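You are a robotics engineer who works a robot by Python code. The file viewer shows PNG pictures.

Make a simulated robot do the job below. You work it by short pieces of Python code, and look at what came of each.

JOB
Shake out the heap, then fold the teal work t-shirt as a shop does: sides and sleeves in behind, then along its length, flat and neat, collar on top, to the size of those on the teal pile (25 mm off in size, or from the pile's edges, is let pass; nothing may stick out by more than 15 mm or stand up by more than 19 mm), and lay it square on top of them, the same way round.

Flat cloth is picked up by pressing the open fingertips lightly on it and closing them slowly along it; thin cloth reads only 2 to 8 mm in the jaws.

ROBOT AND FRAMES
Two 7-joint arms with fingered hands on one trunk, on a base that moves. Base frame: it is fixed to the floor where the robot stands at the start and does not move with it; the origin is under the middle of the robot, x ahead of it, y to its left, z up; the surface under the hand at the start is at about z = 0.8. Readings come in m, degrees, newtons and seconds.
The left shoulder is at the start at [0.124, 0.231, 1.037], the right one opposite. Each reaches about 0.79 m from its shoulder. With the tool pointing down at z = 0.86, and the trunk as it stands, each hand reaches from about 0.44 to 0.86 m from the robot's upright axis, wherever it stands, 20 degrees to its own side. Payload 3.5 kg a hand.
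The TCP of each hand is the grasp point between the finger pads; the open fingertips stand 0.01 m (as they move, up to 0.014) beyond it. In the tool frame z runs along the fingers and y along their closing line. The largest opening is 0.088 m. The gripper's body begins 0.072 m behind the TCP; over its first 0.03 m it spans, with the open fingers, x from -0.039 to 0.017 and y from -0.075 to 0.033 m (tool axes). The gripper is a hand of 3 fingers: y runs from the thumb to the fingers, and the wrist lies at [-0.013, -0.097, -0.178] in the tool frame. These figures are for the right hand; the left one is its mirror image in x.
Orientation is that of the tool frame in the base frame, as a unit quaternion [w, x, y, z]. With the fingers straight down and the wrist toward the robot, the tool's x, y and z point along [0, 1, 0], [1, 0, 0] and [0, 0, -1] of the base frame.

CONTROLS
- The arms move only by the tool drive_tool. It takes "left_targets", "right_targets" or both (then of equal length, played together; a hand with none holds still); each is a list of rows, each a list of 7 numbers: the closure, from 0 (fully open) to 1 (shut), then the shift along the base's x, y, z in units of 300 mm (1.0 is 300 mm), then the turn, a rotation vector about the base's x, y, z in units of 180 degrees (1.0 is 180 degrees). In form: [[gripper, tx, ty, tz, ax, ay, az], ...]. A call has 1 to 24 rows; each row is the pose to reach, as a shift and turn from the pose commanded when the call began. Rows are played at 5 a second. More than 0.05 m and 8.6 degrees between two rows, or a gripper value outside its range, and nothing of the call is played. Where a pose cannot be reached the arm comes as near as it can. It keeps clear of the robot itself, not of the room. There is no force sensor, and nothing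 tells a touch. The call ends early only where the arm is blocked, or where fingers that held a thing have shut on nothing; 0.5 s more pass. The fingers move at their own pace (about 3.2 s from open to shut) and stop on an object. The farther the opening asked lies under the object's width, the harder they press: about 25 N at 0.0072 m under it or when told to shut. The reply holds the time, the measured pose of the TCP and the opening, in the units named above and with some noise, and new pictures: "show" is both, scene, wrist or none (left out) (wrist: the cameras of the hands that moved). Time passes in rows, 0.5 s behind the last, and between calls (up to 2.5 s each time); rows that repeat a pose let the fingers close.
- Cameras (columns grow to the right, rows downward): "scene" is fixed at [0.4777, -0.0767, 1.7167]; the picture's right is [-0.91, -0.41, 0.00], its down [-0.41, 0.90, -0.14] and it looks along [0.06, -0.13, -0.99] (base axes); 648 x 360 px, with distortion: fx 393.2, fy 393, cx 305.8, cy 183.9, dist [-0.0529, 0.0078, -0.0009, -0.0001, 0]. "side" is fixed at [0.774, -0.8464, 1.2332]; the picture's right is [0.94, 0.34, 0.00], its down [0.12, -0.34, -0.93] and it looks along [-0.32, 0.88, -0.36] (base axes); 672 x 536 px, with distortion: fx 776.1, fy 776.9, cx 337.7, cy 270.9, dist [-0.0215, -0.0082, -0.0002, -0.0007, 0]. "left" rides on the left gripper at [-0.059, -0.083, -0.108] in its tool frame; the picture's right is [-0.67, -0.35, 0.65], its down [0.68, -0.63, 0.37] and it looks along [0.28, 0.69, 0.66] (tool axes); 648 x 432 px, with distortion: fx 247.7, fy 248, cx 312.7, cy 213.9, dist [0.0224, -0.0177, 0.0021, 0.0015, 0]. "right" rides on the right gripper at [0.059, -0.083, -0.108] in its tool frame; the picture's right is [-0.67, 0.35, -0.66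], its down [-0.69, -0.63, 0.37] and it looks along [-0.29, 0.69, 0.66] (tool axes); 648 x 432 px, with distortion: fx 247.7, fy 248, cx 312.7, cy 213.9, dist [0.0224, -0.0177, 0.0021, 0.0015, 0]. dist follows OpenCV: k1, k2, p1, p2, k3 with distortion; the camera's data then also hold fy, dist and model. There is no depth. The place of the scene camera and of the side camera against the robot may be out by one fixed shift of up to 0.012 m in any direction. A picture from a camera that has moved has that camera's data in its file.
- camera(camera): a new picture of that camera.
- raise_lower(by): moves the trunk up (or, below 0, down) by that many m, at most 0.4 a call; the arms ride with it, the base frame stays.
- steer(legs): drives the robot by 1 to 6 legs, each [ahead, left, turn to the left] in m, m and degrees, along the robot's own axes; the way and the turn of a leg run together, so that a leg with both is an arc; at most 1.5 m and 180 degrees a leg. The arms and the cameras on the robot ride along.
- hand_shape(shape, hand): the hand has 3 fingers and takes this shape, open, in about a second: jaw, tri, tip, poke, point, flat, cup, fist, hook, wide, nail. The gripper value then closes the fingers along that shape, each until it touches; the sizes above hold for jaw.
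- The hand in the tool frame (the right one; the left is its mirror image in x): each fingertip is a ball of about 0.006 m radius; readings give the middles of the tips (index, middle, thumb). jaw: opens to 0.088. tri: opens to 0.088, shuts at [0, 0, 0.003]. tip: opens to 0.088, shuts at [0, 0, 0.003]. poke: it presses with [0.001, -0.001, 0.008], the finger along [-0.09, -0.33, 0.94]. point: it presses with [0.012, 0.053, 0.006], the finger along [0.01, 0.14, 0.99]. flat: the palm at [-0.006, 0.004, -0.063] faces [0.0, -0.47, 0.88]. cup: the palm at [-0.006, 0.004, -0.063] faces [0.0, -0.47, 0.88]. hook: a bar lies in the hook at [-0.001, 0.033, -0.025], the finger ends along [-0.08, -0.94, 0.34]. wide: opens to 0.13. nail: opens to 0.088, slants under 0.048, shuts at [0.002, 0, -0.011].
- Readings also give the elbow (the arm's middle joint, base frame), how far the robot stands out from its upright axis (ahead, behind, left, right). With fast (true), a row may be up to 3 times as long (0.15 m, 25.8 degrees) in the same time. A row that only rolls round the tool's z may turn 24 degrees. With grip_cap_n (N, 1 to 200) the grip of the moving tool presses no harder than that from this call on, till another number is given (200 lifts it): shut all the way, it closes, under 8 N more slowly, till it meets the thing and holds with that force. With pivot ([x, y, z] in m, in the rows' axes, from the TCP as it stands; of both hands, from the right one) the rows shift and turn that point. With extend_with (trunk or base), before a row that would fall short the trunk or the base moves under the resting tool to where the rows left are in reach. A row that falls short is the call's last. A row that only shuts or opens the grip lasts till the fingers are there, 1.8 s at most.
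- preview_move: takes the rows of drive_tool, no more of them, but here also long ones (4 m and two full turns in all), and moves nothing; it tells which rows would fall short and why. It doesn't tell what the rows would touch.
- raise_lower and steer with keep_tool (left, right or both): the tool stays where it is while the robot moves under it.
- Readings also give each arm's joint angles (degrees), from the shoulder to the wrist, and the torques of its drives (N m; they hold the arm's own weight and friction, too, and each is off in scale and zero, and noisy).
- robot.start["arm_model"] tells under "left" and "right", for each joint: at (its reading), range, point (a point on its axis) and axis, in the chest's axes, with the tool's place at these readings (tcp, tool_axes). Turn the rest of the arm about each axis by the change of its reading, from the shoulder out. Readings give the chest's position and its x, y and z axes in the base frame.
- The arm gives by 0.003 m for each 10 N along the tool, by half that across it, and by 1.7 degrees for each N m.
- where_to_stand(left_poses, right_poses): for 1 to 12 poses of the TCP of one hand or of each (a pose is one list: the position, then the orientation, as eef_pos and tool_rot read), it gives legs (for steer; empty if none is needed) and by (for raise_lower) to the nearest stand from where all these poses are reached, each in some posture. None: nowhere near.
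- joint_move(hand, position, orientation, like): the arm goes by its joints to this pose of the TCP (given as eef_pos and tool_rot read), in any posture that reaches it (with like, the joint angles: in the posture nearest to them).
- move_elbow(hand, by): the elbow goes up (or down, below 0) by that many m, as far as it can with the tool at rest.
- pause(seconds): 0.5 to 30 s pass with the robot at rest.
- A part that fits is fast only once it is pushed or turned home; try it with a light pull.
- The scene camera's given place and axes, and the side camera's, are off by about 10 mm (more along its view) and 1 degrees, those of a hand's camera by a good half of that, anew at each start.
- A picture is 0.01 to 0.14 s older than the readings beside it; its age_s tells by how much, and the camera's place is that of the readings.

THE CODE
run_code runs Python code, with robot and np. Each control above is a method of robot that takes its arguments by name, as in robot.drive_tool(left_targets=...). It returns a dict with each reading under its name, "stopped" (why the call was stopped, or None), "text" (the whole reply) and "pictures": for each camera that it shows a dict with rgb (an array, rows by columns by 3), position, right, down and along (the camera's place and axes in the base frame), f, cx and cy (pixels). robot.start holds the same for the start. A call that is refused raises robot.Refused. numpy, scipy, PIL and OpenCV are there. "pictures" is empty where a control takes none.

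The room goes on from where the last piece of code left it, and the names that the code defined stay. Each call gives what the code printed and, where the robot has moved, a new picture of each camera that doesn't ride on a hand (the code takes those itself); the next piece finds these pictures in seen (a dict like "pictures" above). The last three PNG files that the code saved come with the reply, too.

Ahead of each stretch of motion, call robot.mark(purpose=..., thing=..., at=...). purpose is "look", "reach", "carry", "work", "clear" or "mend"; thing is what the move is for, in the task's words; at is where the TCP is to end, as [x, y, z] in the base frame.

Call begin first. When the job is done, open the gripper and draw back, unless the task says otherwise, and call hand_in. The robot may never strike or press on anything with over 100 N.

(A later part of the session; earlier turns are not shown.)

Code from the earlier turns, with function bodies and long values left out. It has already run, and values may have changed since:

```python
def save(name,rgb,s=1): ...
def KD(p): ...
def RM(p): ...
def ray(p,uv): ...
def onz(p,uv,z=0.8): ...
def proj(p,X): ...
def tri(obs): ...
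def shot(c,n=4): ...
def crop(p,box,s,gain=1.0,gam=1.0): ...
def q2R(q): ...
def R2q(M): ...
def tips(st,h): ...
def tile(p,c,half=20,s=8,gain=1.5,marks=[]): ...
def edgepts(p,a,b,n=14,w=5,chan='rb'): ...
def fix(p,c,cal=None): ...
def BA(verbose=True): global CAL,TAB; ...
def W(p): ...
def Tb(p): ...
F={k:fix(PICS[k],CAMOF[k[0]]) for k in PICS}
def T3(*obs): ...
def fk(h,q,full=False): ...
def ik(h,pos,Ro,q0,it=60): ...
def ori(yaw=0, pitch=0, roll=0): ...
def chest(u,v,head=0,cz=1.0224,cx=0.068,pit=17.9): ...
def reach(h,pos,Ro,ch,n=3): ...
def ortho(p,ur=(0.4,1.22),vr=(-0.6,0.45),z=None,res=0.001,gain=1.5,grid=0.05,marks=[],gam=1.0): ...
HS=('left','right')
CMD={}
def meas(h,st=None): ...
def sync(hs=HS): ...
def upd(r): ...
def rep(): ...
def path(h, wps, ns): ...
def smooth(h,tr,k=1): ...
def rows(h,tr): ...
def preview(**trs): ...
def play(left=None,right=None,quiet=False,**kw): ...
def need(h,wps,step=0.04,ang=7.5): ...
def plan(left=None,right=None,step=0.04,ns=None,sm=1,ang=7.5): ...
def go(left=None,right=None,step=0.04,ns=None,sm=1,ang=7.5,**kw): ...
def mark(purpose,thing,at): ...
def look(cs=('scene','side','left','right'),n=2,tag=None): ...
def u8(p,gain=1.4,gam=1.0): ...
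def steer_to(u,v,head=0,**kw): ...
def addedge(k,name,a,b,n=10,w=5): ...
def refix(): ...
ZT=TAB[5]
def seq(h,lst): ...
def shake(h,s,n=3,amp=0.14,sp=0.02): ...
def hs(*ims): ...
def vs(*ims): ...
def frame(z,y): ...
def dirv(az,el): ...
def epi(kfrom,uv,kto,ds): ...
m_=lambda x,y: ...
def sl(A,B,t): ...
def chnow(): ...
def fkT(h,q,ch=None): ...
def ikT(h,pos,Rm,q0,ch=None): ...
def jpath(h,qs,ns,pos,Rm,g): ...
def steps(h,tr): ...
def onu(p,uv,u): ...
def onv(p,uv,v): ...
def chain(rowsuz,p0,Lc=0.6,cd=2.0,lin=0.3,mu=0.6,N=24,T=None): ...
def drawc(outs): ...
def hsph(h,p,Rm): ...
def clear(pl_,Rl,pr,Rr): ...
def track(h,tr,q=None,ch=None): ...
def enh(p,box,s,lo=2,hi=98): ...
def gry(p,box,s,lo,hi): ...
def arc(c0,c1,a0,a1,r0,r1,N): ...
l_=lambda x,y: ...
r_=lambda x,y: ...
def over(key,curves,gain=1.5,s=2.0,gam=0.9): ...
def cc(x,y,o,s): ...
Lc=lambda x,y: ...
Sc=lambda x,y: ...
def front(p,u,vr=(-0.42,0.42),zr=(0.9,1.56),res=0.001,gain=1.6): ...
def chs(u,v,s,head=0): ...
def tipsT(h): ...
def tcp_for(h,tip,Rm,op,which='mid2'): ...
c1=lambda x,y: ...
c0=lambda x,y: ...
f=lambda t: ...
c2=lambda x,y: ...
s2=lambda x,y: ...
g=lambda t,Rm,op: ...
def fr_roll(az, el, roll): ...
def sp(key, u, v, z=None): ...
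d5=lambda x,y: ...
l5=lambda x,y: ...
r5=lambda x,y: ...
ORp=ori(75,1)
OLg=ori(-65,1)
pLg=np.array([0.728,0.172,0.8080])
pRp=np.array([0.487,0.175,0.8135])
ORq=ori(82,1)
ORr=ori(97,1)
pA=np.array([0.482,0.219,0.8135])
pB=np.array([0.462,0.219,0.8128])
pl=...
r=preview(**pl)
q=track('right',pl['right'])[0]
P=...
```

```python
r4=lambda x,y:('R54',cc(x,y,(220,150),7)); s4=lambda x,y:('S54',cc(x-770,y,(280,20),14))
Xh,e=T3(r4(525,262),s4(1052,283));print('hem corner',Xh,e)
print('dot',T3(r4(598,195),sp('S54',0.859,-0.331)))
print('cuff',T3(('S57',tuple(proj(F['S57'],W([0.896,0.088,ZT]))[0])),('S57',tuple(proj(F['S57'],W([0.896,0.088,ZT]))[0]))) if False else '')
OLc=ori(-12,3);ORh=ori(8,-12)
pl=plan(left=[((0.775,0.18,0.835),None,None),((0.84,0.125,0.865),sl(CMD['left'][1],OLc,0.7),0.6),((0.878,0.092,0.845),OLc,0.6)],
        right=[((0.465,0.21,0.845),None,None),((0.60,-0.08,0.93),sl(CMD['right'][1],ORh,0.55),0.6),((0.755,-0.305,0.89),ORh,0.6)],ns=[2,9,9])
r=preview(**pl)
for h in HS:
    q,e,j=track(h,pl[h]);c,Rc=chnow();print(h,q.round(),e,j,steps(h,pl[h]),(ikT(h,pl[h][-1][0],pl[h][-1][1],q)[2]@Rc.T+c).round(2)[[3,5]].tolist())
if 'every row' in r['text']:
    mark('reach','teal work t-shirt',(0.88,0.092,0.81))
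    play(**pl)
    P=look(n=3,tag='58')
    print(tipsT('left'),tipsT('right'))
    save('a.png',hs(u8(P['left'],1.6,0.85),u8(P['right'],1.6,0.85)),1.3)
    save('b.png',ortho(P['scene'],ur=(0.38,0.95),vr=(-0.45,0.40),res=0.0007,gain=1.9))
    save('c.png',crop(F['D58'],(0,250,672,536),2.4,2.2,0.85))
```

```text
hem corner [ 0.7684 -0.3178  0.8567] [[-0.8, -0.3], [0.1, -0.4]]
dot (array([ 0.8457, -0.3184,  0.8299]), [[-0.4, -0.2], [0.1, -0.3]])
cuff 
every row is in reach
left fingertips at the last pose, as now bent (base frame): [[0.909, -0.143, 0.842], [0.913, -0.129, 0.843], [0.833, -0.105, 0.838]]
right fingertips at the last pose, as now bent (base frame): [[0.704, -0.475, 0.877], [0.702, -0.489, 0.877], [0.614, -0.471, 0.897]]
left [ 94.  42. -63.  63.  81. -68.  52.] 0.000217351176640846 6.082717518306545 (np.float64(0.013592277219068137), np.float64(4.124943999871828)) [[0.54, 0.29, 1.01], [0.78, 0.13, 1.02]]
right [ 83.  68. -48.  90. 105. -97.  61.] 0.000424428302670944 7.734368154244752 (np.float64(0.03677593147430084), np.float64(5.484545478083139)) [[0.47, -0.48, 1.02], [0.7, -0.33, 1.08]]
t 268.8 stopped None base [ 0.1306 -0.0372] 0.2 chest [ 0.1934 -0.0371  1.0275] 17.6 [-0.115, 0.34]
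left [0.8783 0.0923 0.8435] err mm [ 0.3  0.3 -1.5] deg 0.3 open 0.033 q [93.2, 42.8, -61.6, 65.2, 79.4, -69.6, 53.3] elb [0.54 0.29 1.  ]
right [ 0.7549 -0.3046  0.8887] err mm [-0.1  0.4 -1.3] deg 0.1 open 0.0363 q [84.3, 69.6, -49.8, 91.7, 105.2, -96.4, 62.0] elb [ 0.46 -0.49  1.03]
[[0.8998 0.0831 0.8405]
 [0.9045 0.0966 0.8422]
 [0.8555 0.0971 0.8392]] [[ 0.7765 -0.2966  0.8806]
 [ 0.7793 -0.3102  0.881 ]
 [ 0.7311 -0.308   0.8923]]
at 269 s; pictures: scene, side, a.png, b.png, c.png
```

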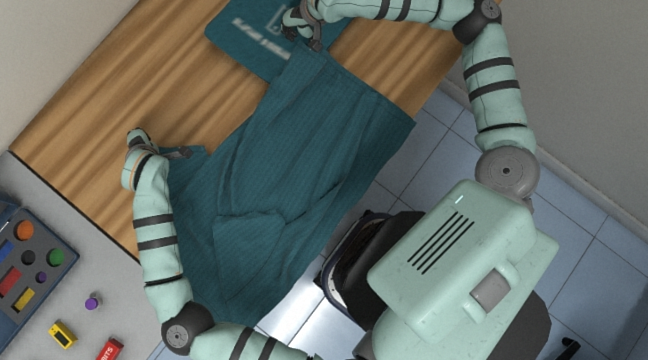

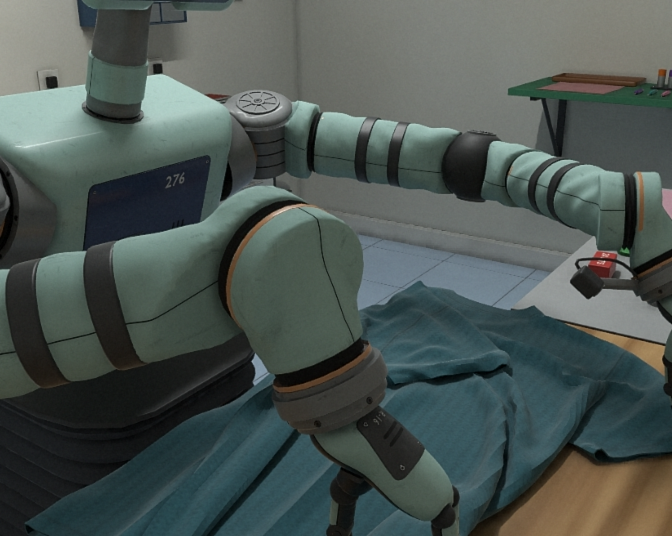

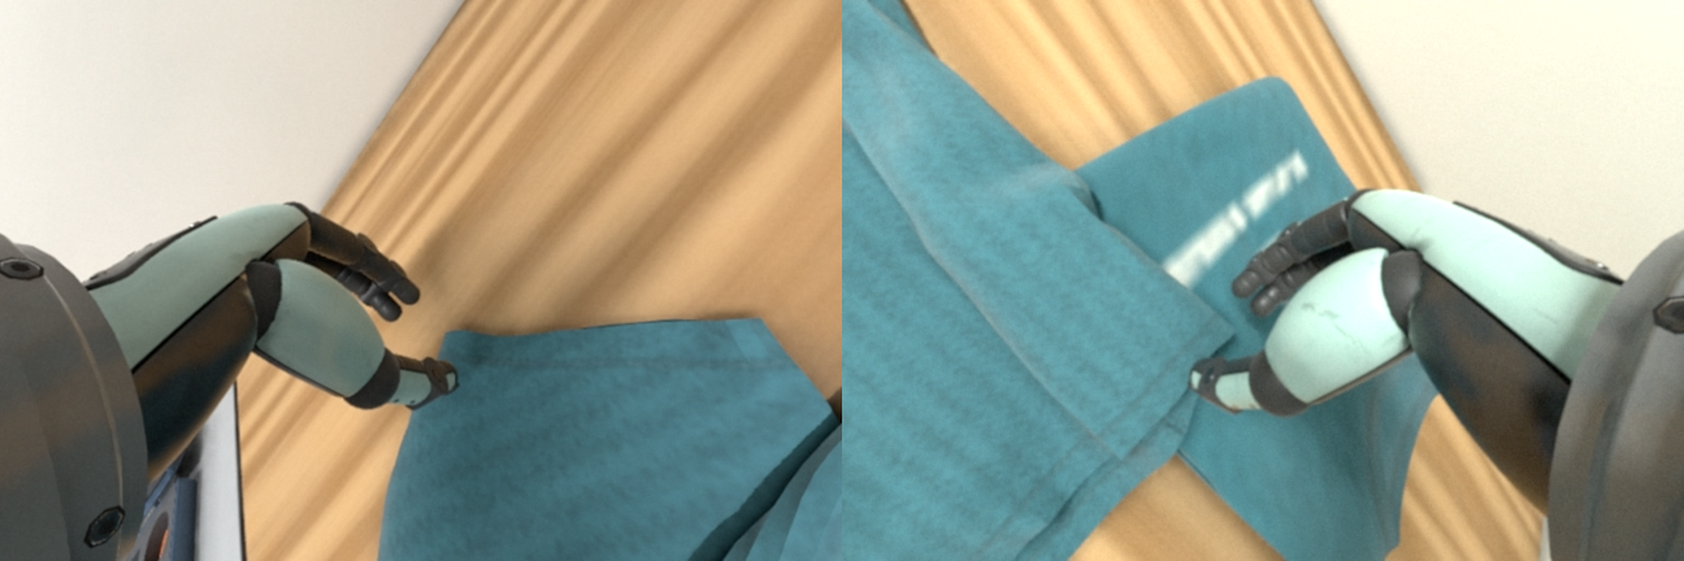

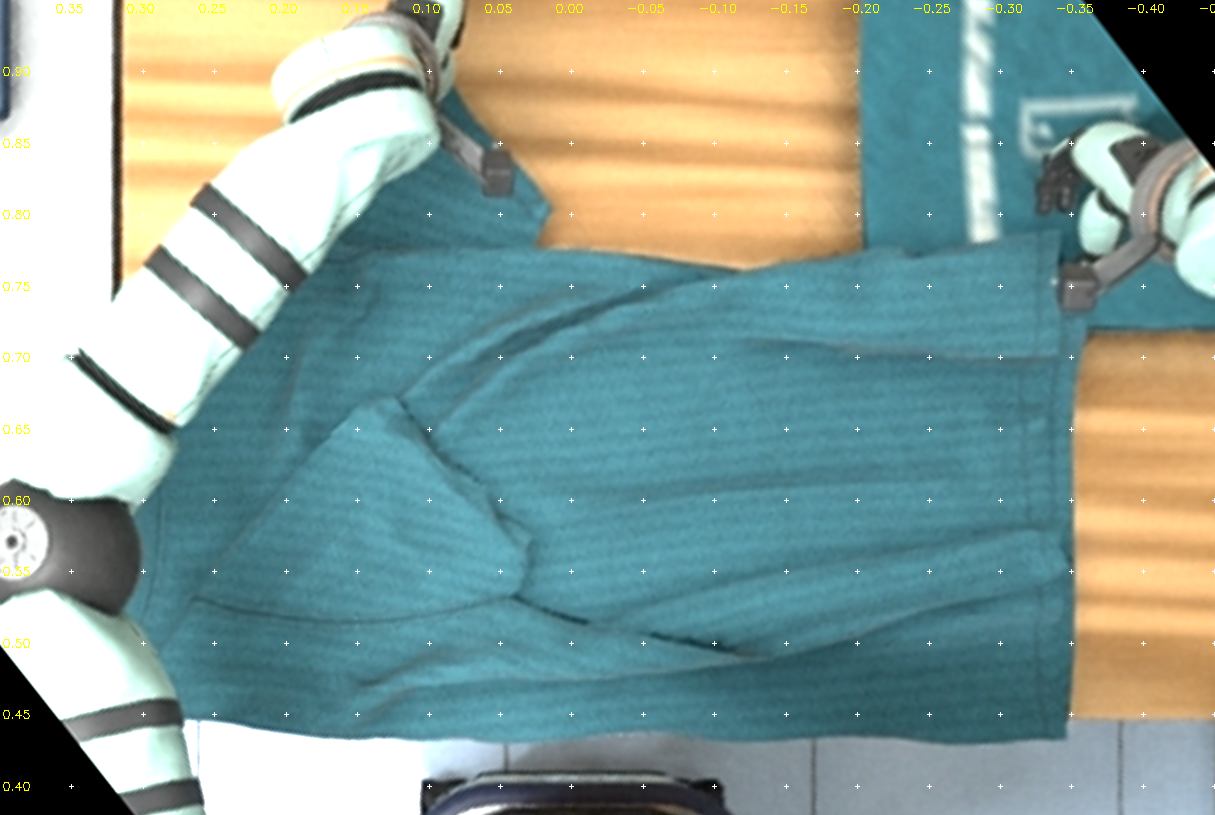

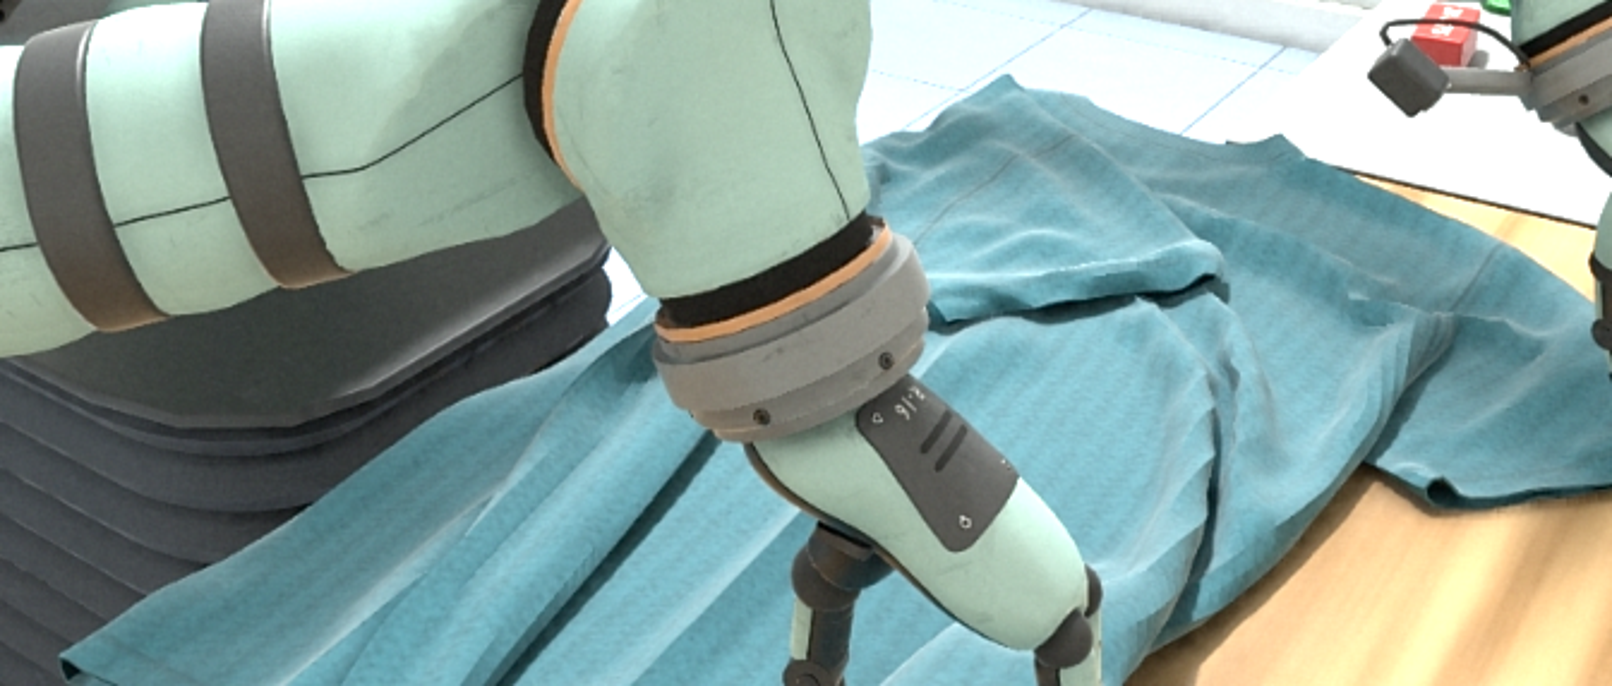

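```python
print('hem',T3(('R58',((1238-842)/1.3,330/1.3)),r4(525,262),s4(1052,283)))
print('cuff',T3(('L58',(446/1.3,331/1.3)),sp('S57',0.896,0.090)))
print('cuff in',T3(('L58',(762/1.3,319/1.3)),sp('S57',0.802,0.016)))
save('a.png',hs(ortho(F['L58'],ur=(0.78,0.94),vr=(0.0,0.18),res=0.0003,gain=1.8,z=0.805,grid=0.02),ortho(F['R58'],ur=(0.68,0.84),vr=(-0.37,-0.19),res=0.0003,gain=1.8,z=0.852,grid=0.02)))
save('b.png',crop(F['R58'],(180,150,360,370),5,1.9,0.85))
```

```text
hem (array([ 0.7712, -0.3183,  0.8562]), [[-3.9, 2.7], [0.3, -0.6], [-0.7, -1.1]])
cuff (array([0.8872, 0.0882, 0.8175]), [[-0.3, 1.2], [0.1, -0.4]])
cuff in (array([0.8001, 0.0154, 0.8067]), [[2.2, 3.7], [-0.2, -0.6]])
at 269 s; pictures: a.png, b.png
```

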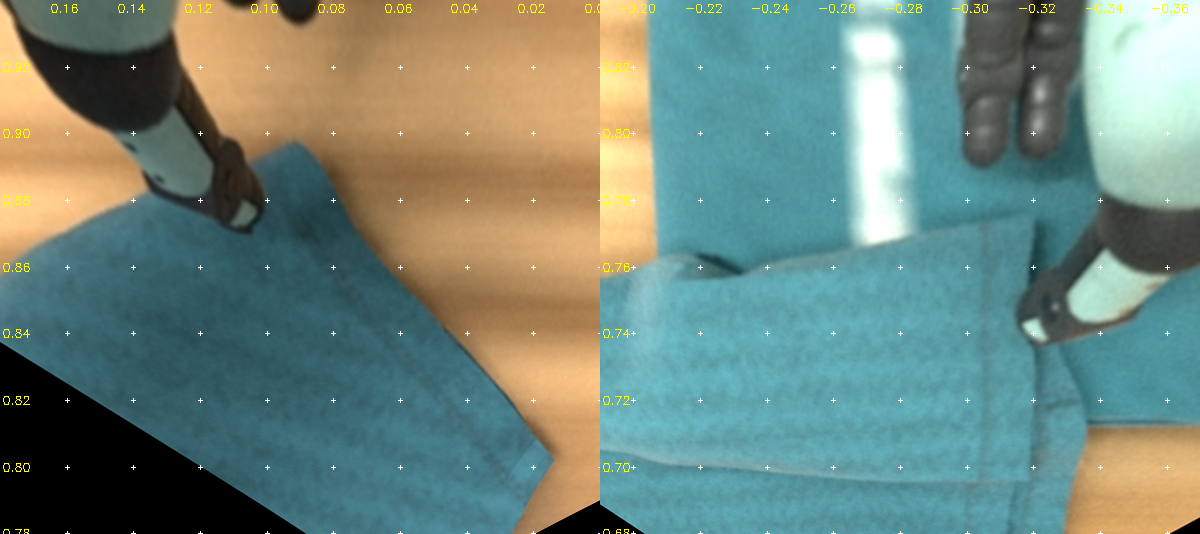

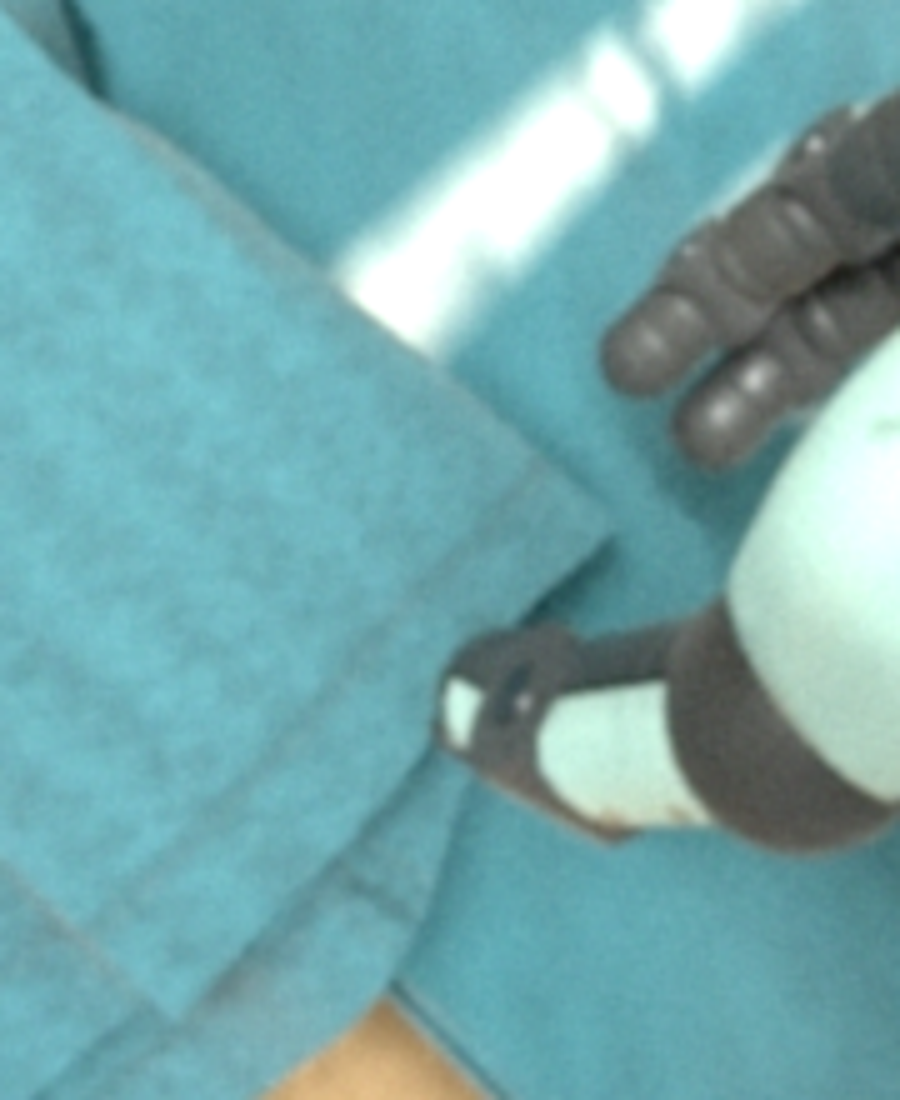

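```python
OLc=ori(-12,-7)
pLc=np.array([0.878,0.091,0.8128]);pRh=np.array([0.7575,-0.301,0.8505])
pl=plan(left=[(pLc+[0.003,0,0.012],OLc,None),(pLc,None,None),(None,None,1),(pLc+[0.014,0.002,0.022],None,None)],
        right=[(pRh+[0.003,0,0.012],None,None),(pRh,None,None),(None,None,1),(pRh+[0.0,-0.008,0.010],None,None)],ns=[3,2,1,3],sm=0)
r=preview(**pl)
if 'every row' in r['text']:
    play(**pl)
    P=look(n=2,tag='59')
    save('a.png',hs(u8(P['left'],1.6,0.85),u8(P['right'],1.6,0.85)),1.3)
    save('b.png',ortho(P['scene'],ur=(0.38,0.95),vr=(-0.45,0.40),res=0.0007,gain=1.9))
```

```text
every row is in reach
left fingertips at the last pose, as now bent (base frame): [[0.906, -0.137, 0.827], [0.913, -0.125, 0.828], [0.866, -0.112, 0.833]]
right fingertips at the last pose, as now bent (base frame): [[0.685, -0.478, 0.852], [0.684, -0.491, 0.852], [0.638, -0.478, 0.863]]
t 274.6 stopped None base [ 0.1306 -0.0372] 0.1 chest [ 0.1937 -0.0374  1.0274] 17.6 [-0.115, 0.34]
left [0.892  0.0925 0.8337] err mm [-0.  -0.5 -1.1] deg 0.2 open 0.0 q [98.2, 32.1, -59.6, 41.4, 90.2, -76.6, 39.7] elb [0.55 0.23 1.01]
right [ 0.7571 -0.3084  0.8597] err mm [-0.4  0.6 -0.8] deg 0.2 open 0.0 q [80.8, 68.8, -49.9, 91.6, 101.6, -92.7, 60.2] elb [ 0.46 -0.49  1.02]
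at 275 s; pictures: scene, side, a.png, b.png
```

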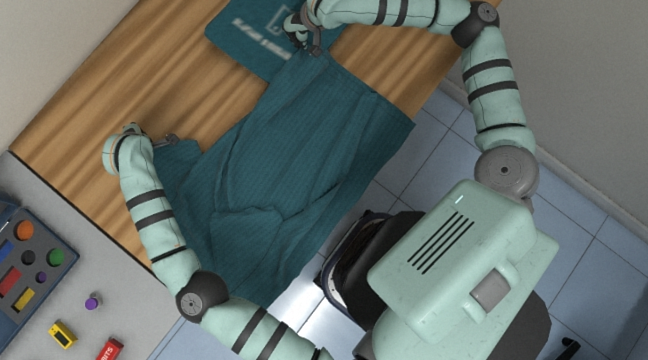

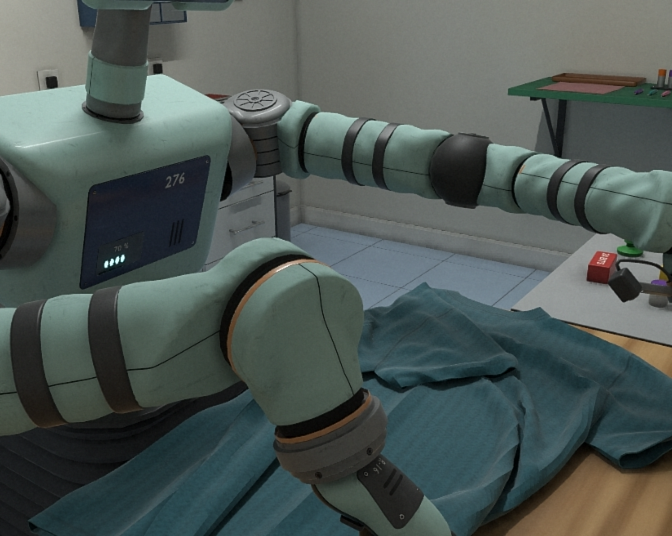

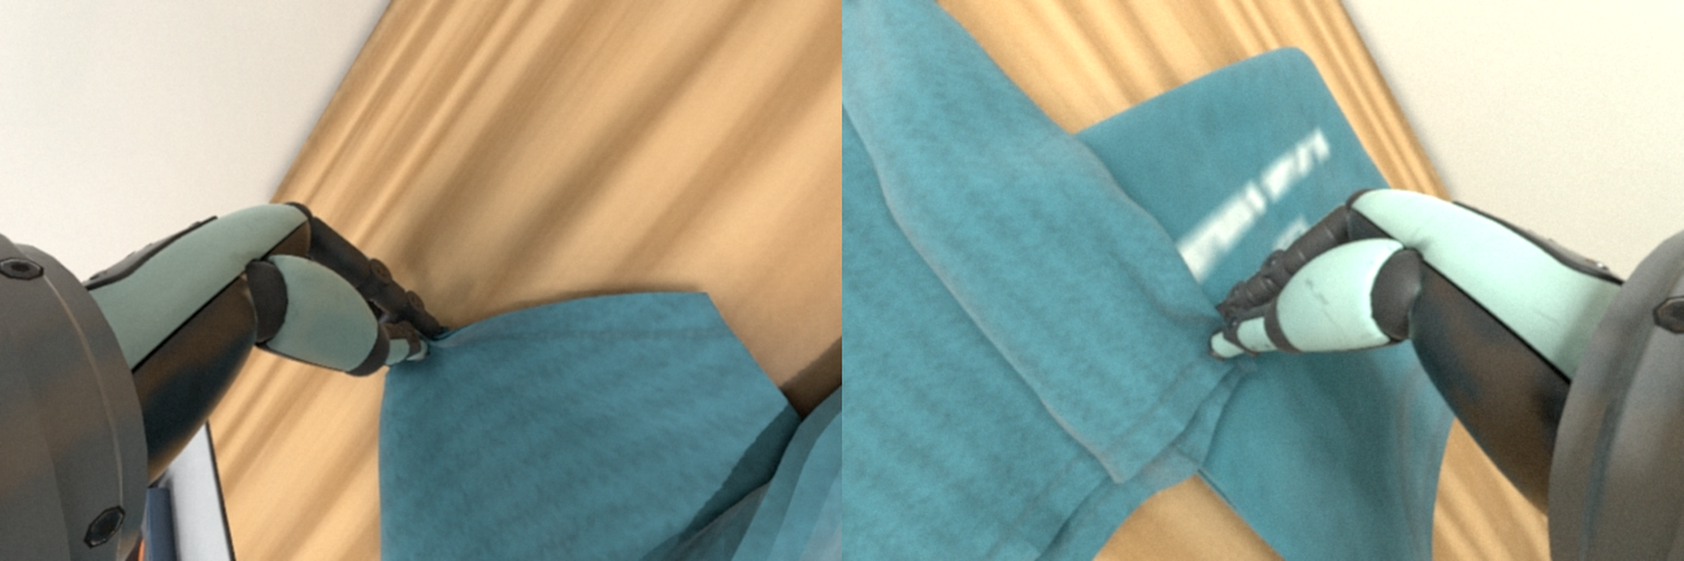

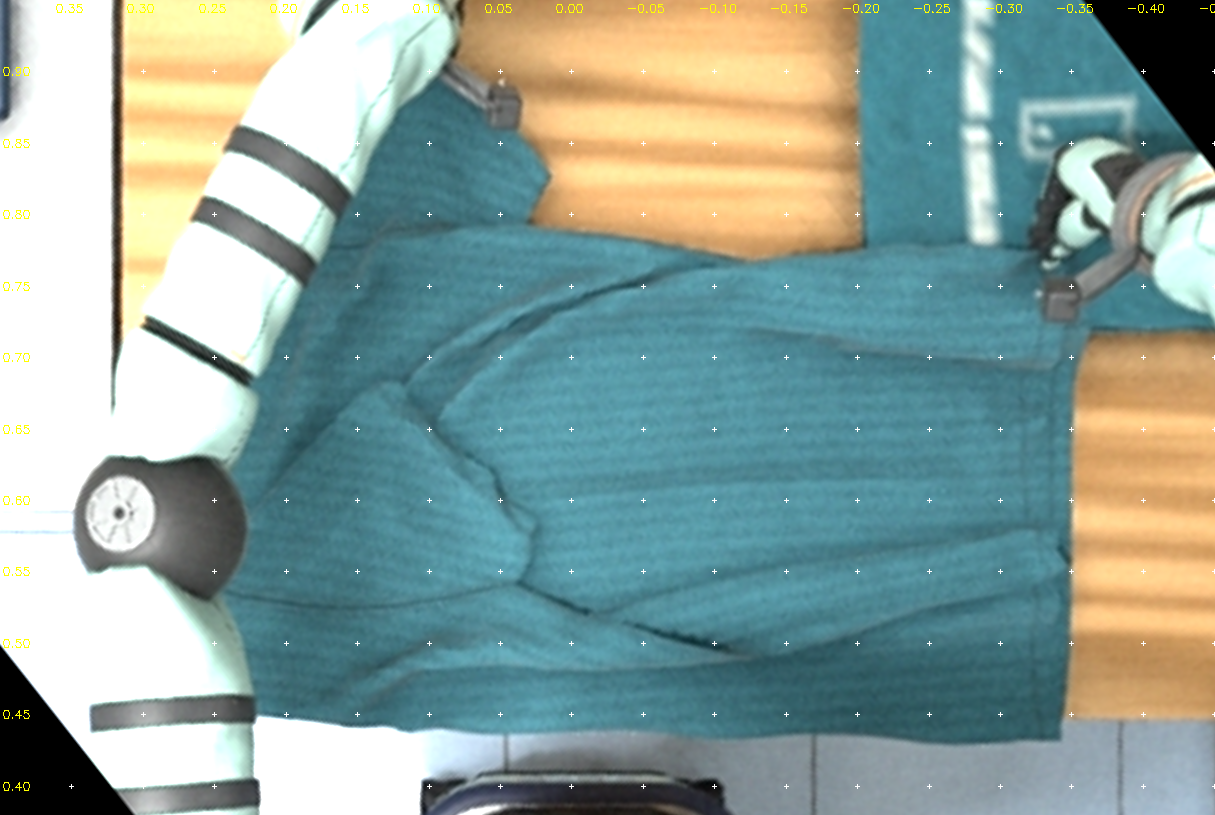

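```python
def arc(c,r,a): return np.array([c[0]+r*np.cos(np.radians(a)),c[1],c[2]+r*np.sin(np.radians(a))])
cL=(0.706,0.095,0.803)
wl=[(arc(cL,0.187,a),ori(-12,-7+17*(a-9)/64),1) for a in (25,41,57,73)]
p0=CMD['right'][0];pe=np.array([0.745,-0.313,0.870])
wr=[(p0+(pe-p0)*t,ori(8,-12+20*t),1) for t in (0.25,0.5,0.75,1)]
pl=plan(left=wl,right=wr,ns=[2,2,2,2])
r=preview(**pl)
if 'every row' in r['text']:
    mark('work','teal work t-shirt',(0.523,0.10,0.835))
    play(**pl,quiet=True)
    r=steer_to(0.025,-0.037,0);rep()
    P=look(n=2,tag='60')
    save('a.png',hs(u8(P['left'],1.6,0.85),u8(P['right'],1.6,0.85)),1.3)
    save('b.png',ortho(P['scene'],ur=(0.38,0.95),vr=(-0.45,0.40),res=0.0007,gain=1.9))
    save('c.png',u8(P['side'],2.2,0.85),2)
```

```text
every row is in reach
left fingertips at the last pose, as now bent (base frame): [[0.758, -0.094, 0.978], [0.769, -0.082, 0.978], [0.76, -0.084, 0.978]]
right fingertips at the last pose, as now bent (base frame): [[0.654, -0.476, 0.866], [0.652, -0.492, 0.864], [0.642, -0.481, 0.864]]
t 279.8 stopped None base [ 0.025 -0.035] -0.2 chest [ 0.0906 -0.0376  1.0275] 17.6 [-0.116, 0.339]
left [0.659  0.0926 0.9795] err mm [0. 0. 0.] deg 0.0 open 0.0 q [100.6, 63.9, -58.9, 105.0, 88.0, -87.7, 80.8] elb [0.39 0.37 1.08]
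right [ 0.6414 -0.3148  0.8678] err mm [0. 0. 0.] deg 0.0 open 0.0 q [67.2, 78.8, -42.2, 110.7, 78.2, -72.0, 65.7] elb [ 0.3  -0.53  1.01]
at 280 s; pictures: scene, side, a.png, b.png, c.png
```

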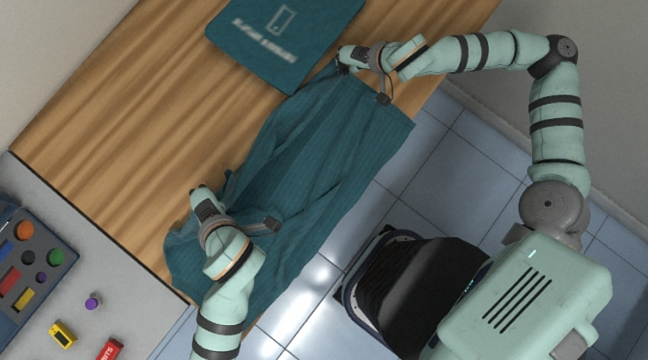

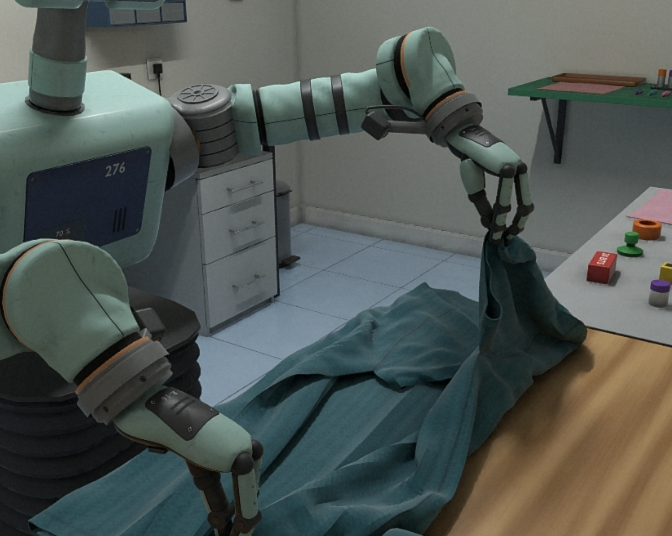

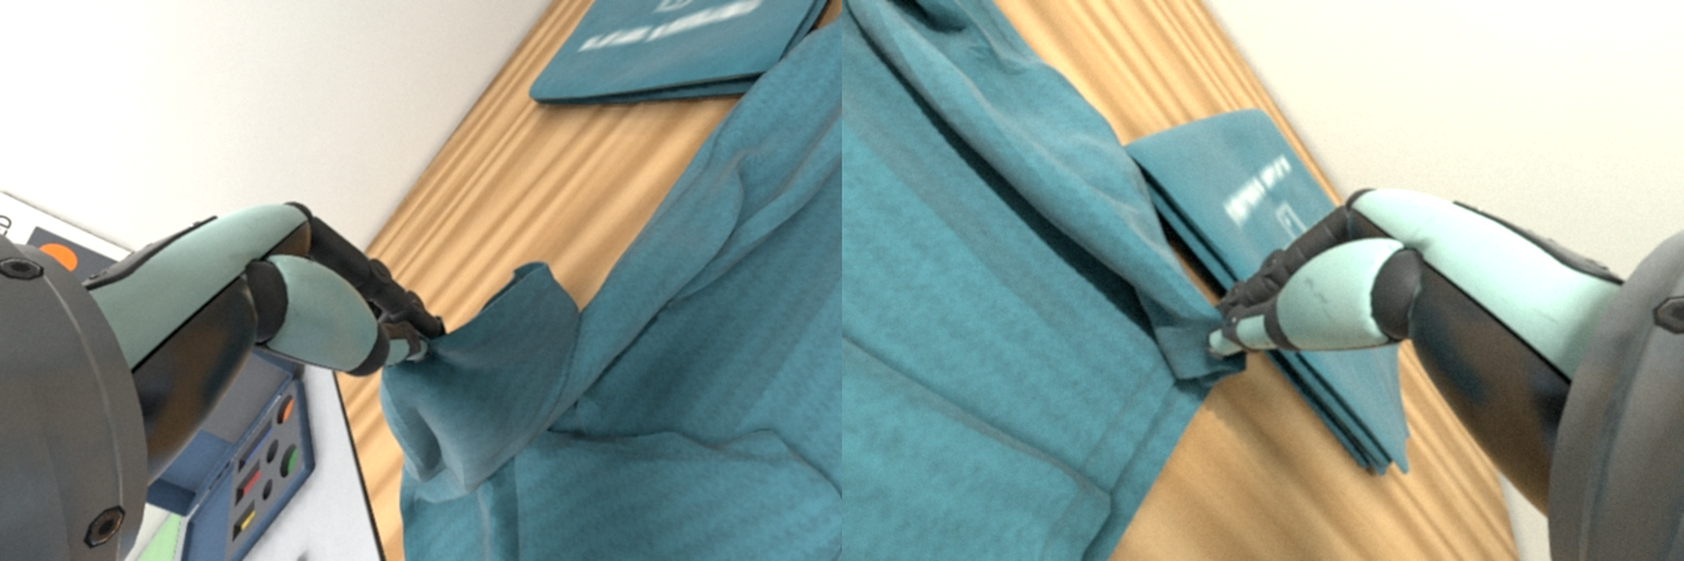

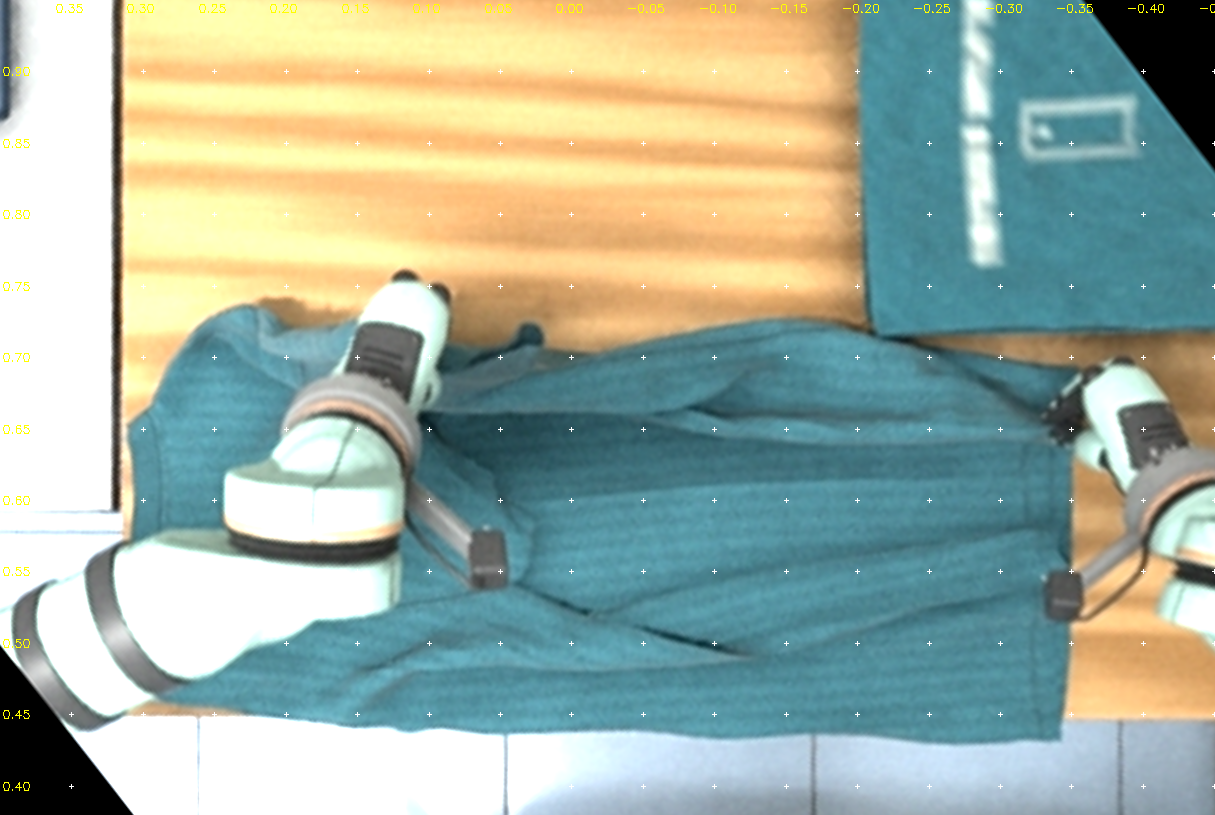

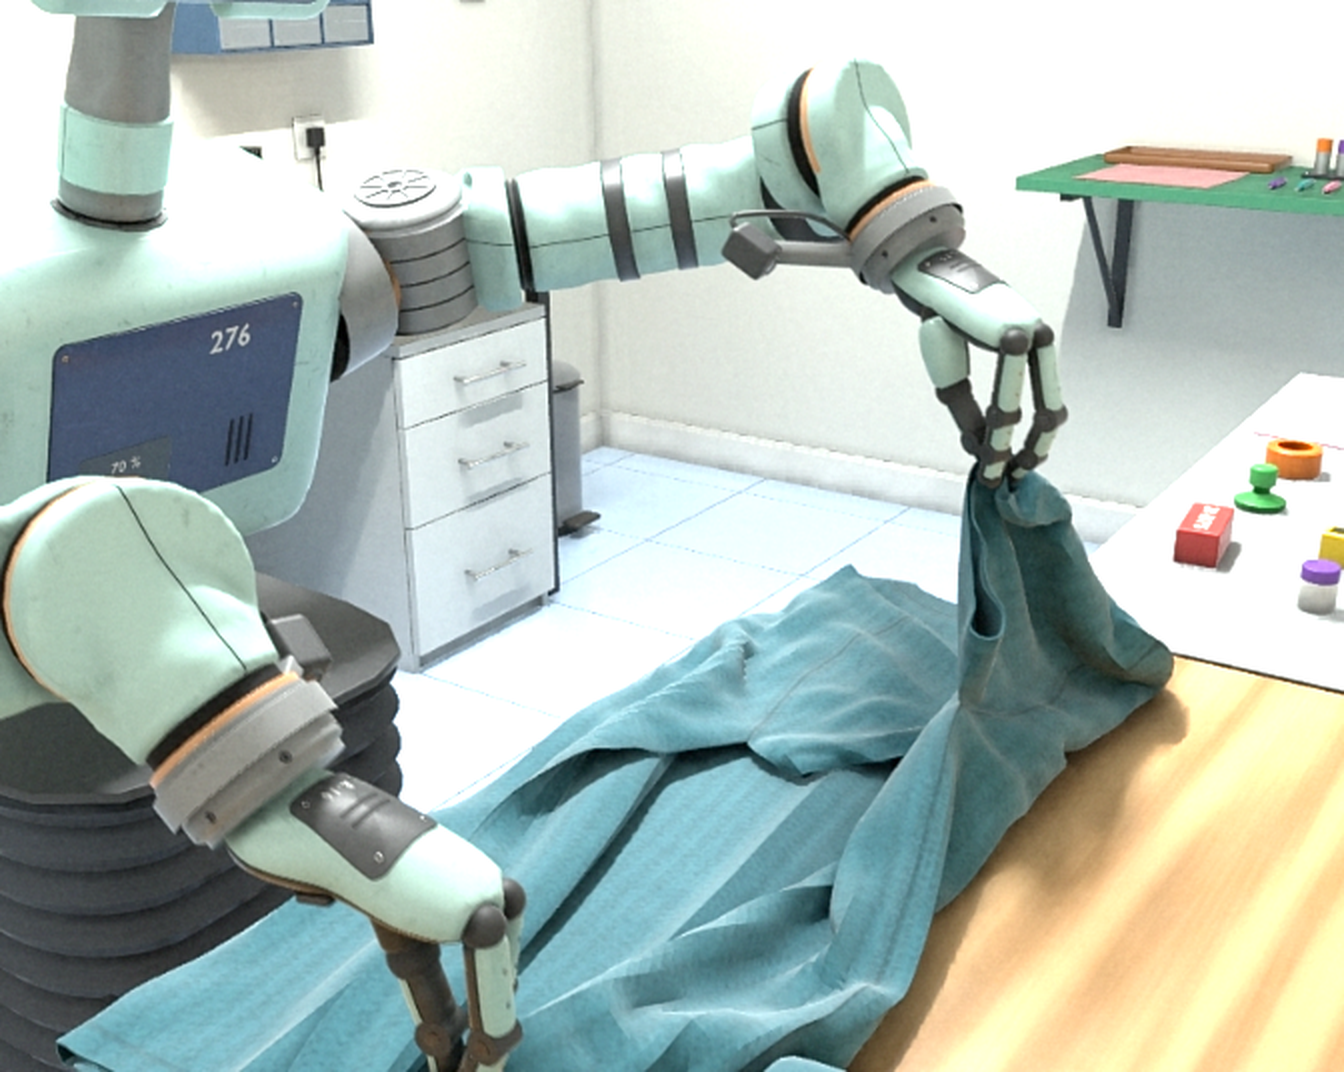

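```python
wl=[(arc((0.706,0.094,0.803),0.187,a),ori(-12,10+22*(a-105)/60),1) for a in (120,135,150,165)]
p0=CMD['right'][0];pe=np.array([0.612,-0.322,0.836])
wr=[(p0+(pe-p0)*t+np.array([-0.006,0,0.005])*4*t*(1-t),ori(8,8+22*t),1) for t in (0.25,0.5,0.75,1)]
pl=plan(left=wl,right=wr,ns=[2,2,2,2])
r=preview(**pl)
if 'every row' in r['text']:
    play(**pl)
    P=look(n=2,tag='61')
    save('a.png',hs(u8(P['left'],1.6,0.85),u8(P['right'],1.6,0.85)),1.3)
    save('b.png',ortho(P['scene'],ur=(0.38,0.85),vr=(-0.45,0.40),res=0.0006,gain=1.9,z=0.805))
    save('c.png',crop(F['D61'],(0,250,672,536),2.4,2.2,0.85))
```

```text
every row is in reach
left fingertips at the last pose, as now bent (base frame): [[0.529, -0.038, 0.85], [0.539, -0.026, 0.851], [0.531, -0.028, 0.848]]
right fingertips at the last pose, as now bent (base frame): [[0.522, -0.453, 0.835], [0.518, -0.467, 0.833], [0.513, -0.457, 0.83]]
t 283.1 stopped None base [ 0.0251 -0.0349] -0.2 chest [ 0.089  -0.0379  1.0275] 17.5 [-0.116, 0.339]
left [0.5248 0.094  0.8519] err mm [-0.5  0.   0.5] deg 0.1 open 0.0 q [25.3, 6.4, -10.3, 144.3, 27.6, -97.7, 38.2] elb [0.2  0.22 0.72]
right [ 0.6119 -0.322   0.8363] err mm [-0.1 -0.   0.3] deg 0.1 open 0.0 q [38.6, 81.9, -30.7, 125.2, 29.6, -52.3, 86.1] elb [ 0.24 -0.56  0.97]
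at 283 s; pictures: scene, side, a.png, b.png, c.png
```

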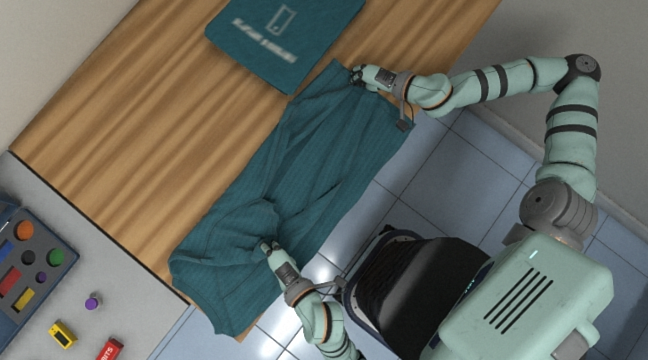

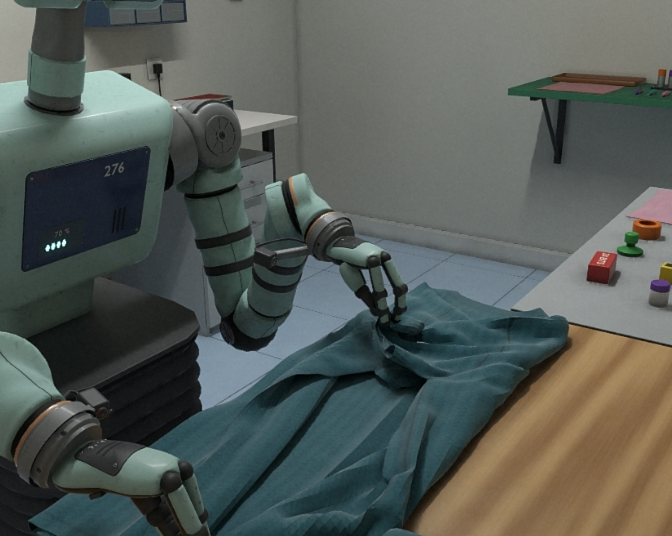

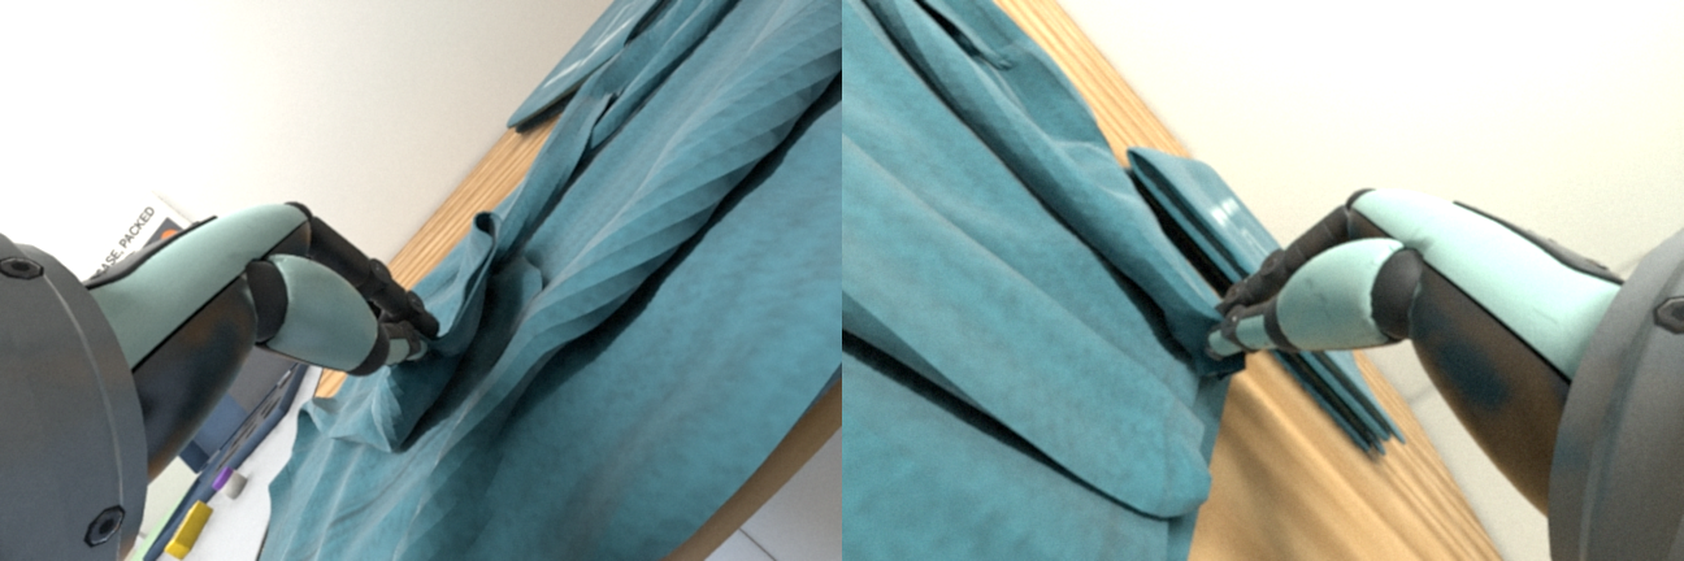

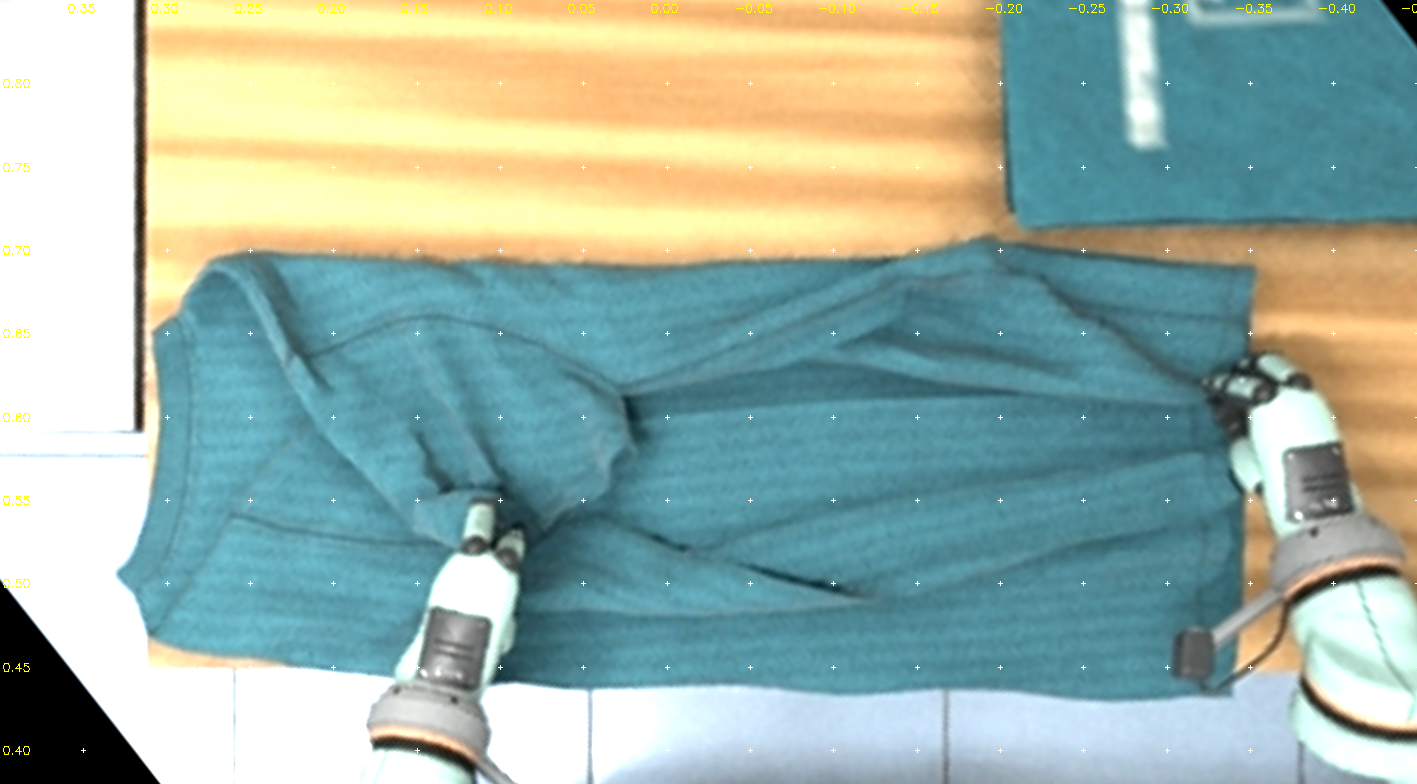

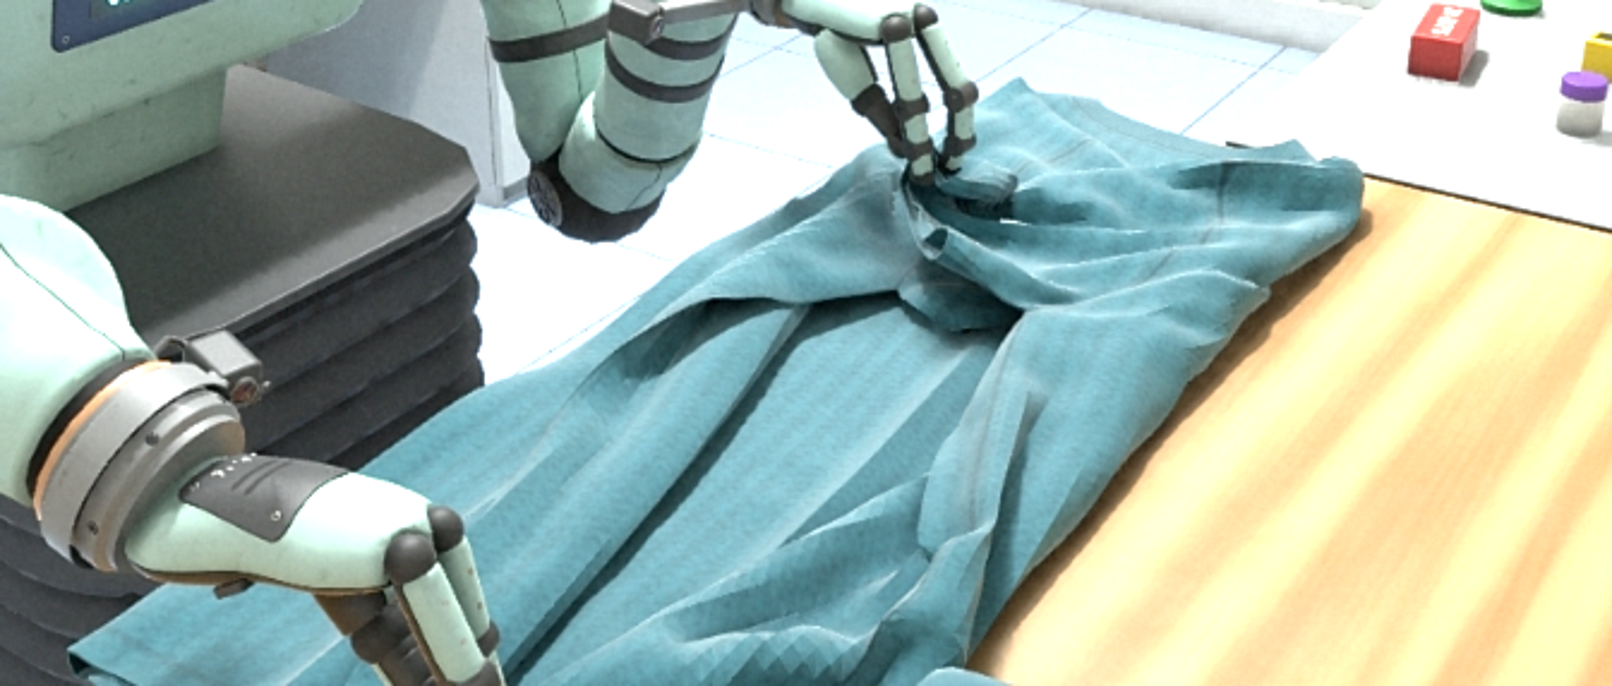

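```python
P=look(n=6,tag='61')
save('a.png',ortho(P['scene'],ur=(0.56,0.76),vr=(-0.38,0.12),res=0.00033,gain=2.3,z=0.812))
save('b.png',hs(crop(F['R61'],(0,0,330,300),2.6,1.8,0.85),crop(F['L61'],(330,0,648,300),2.6,1.7,0.85)))
save('c.png',crop(F['D61'],(230,370,540,536),5,2.2,0.85))
```

```text
at 283 s; pictures: a.png, b.png, c.png
```

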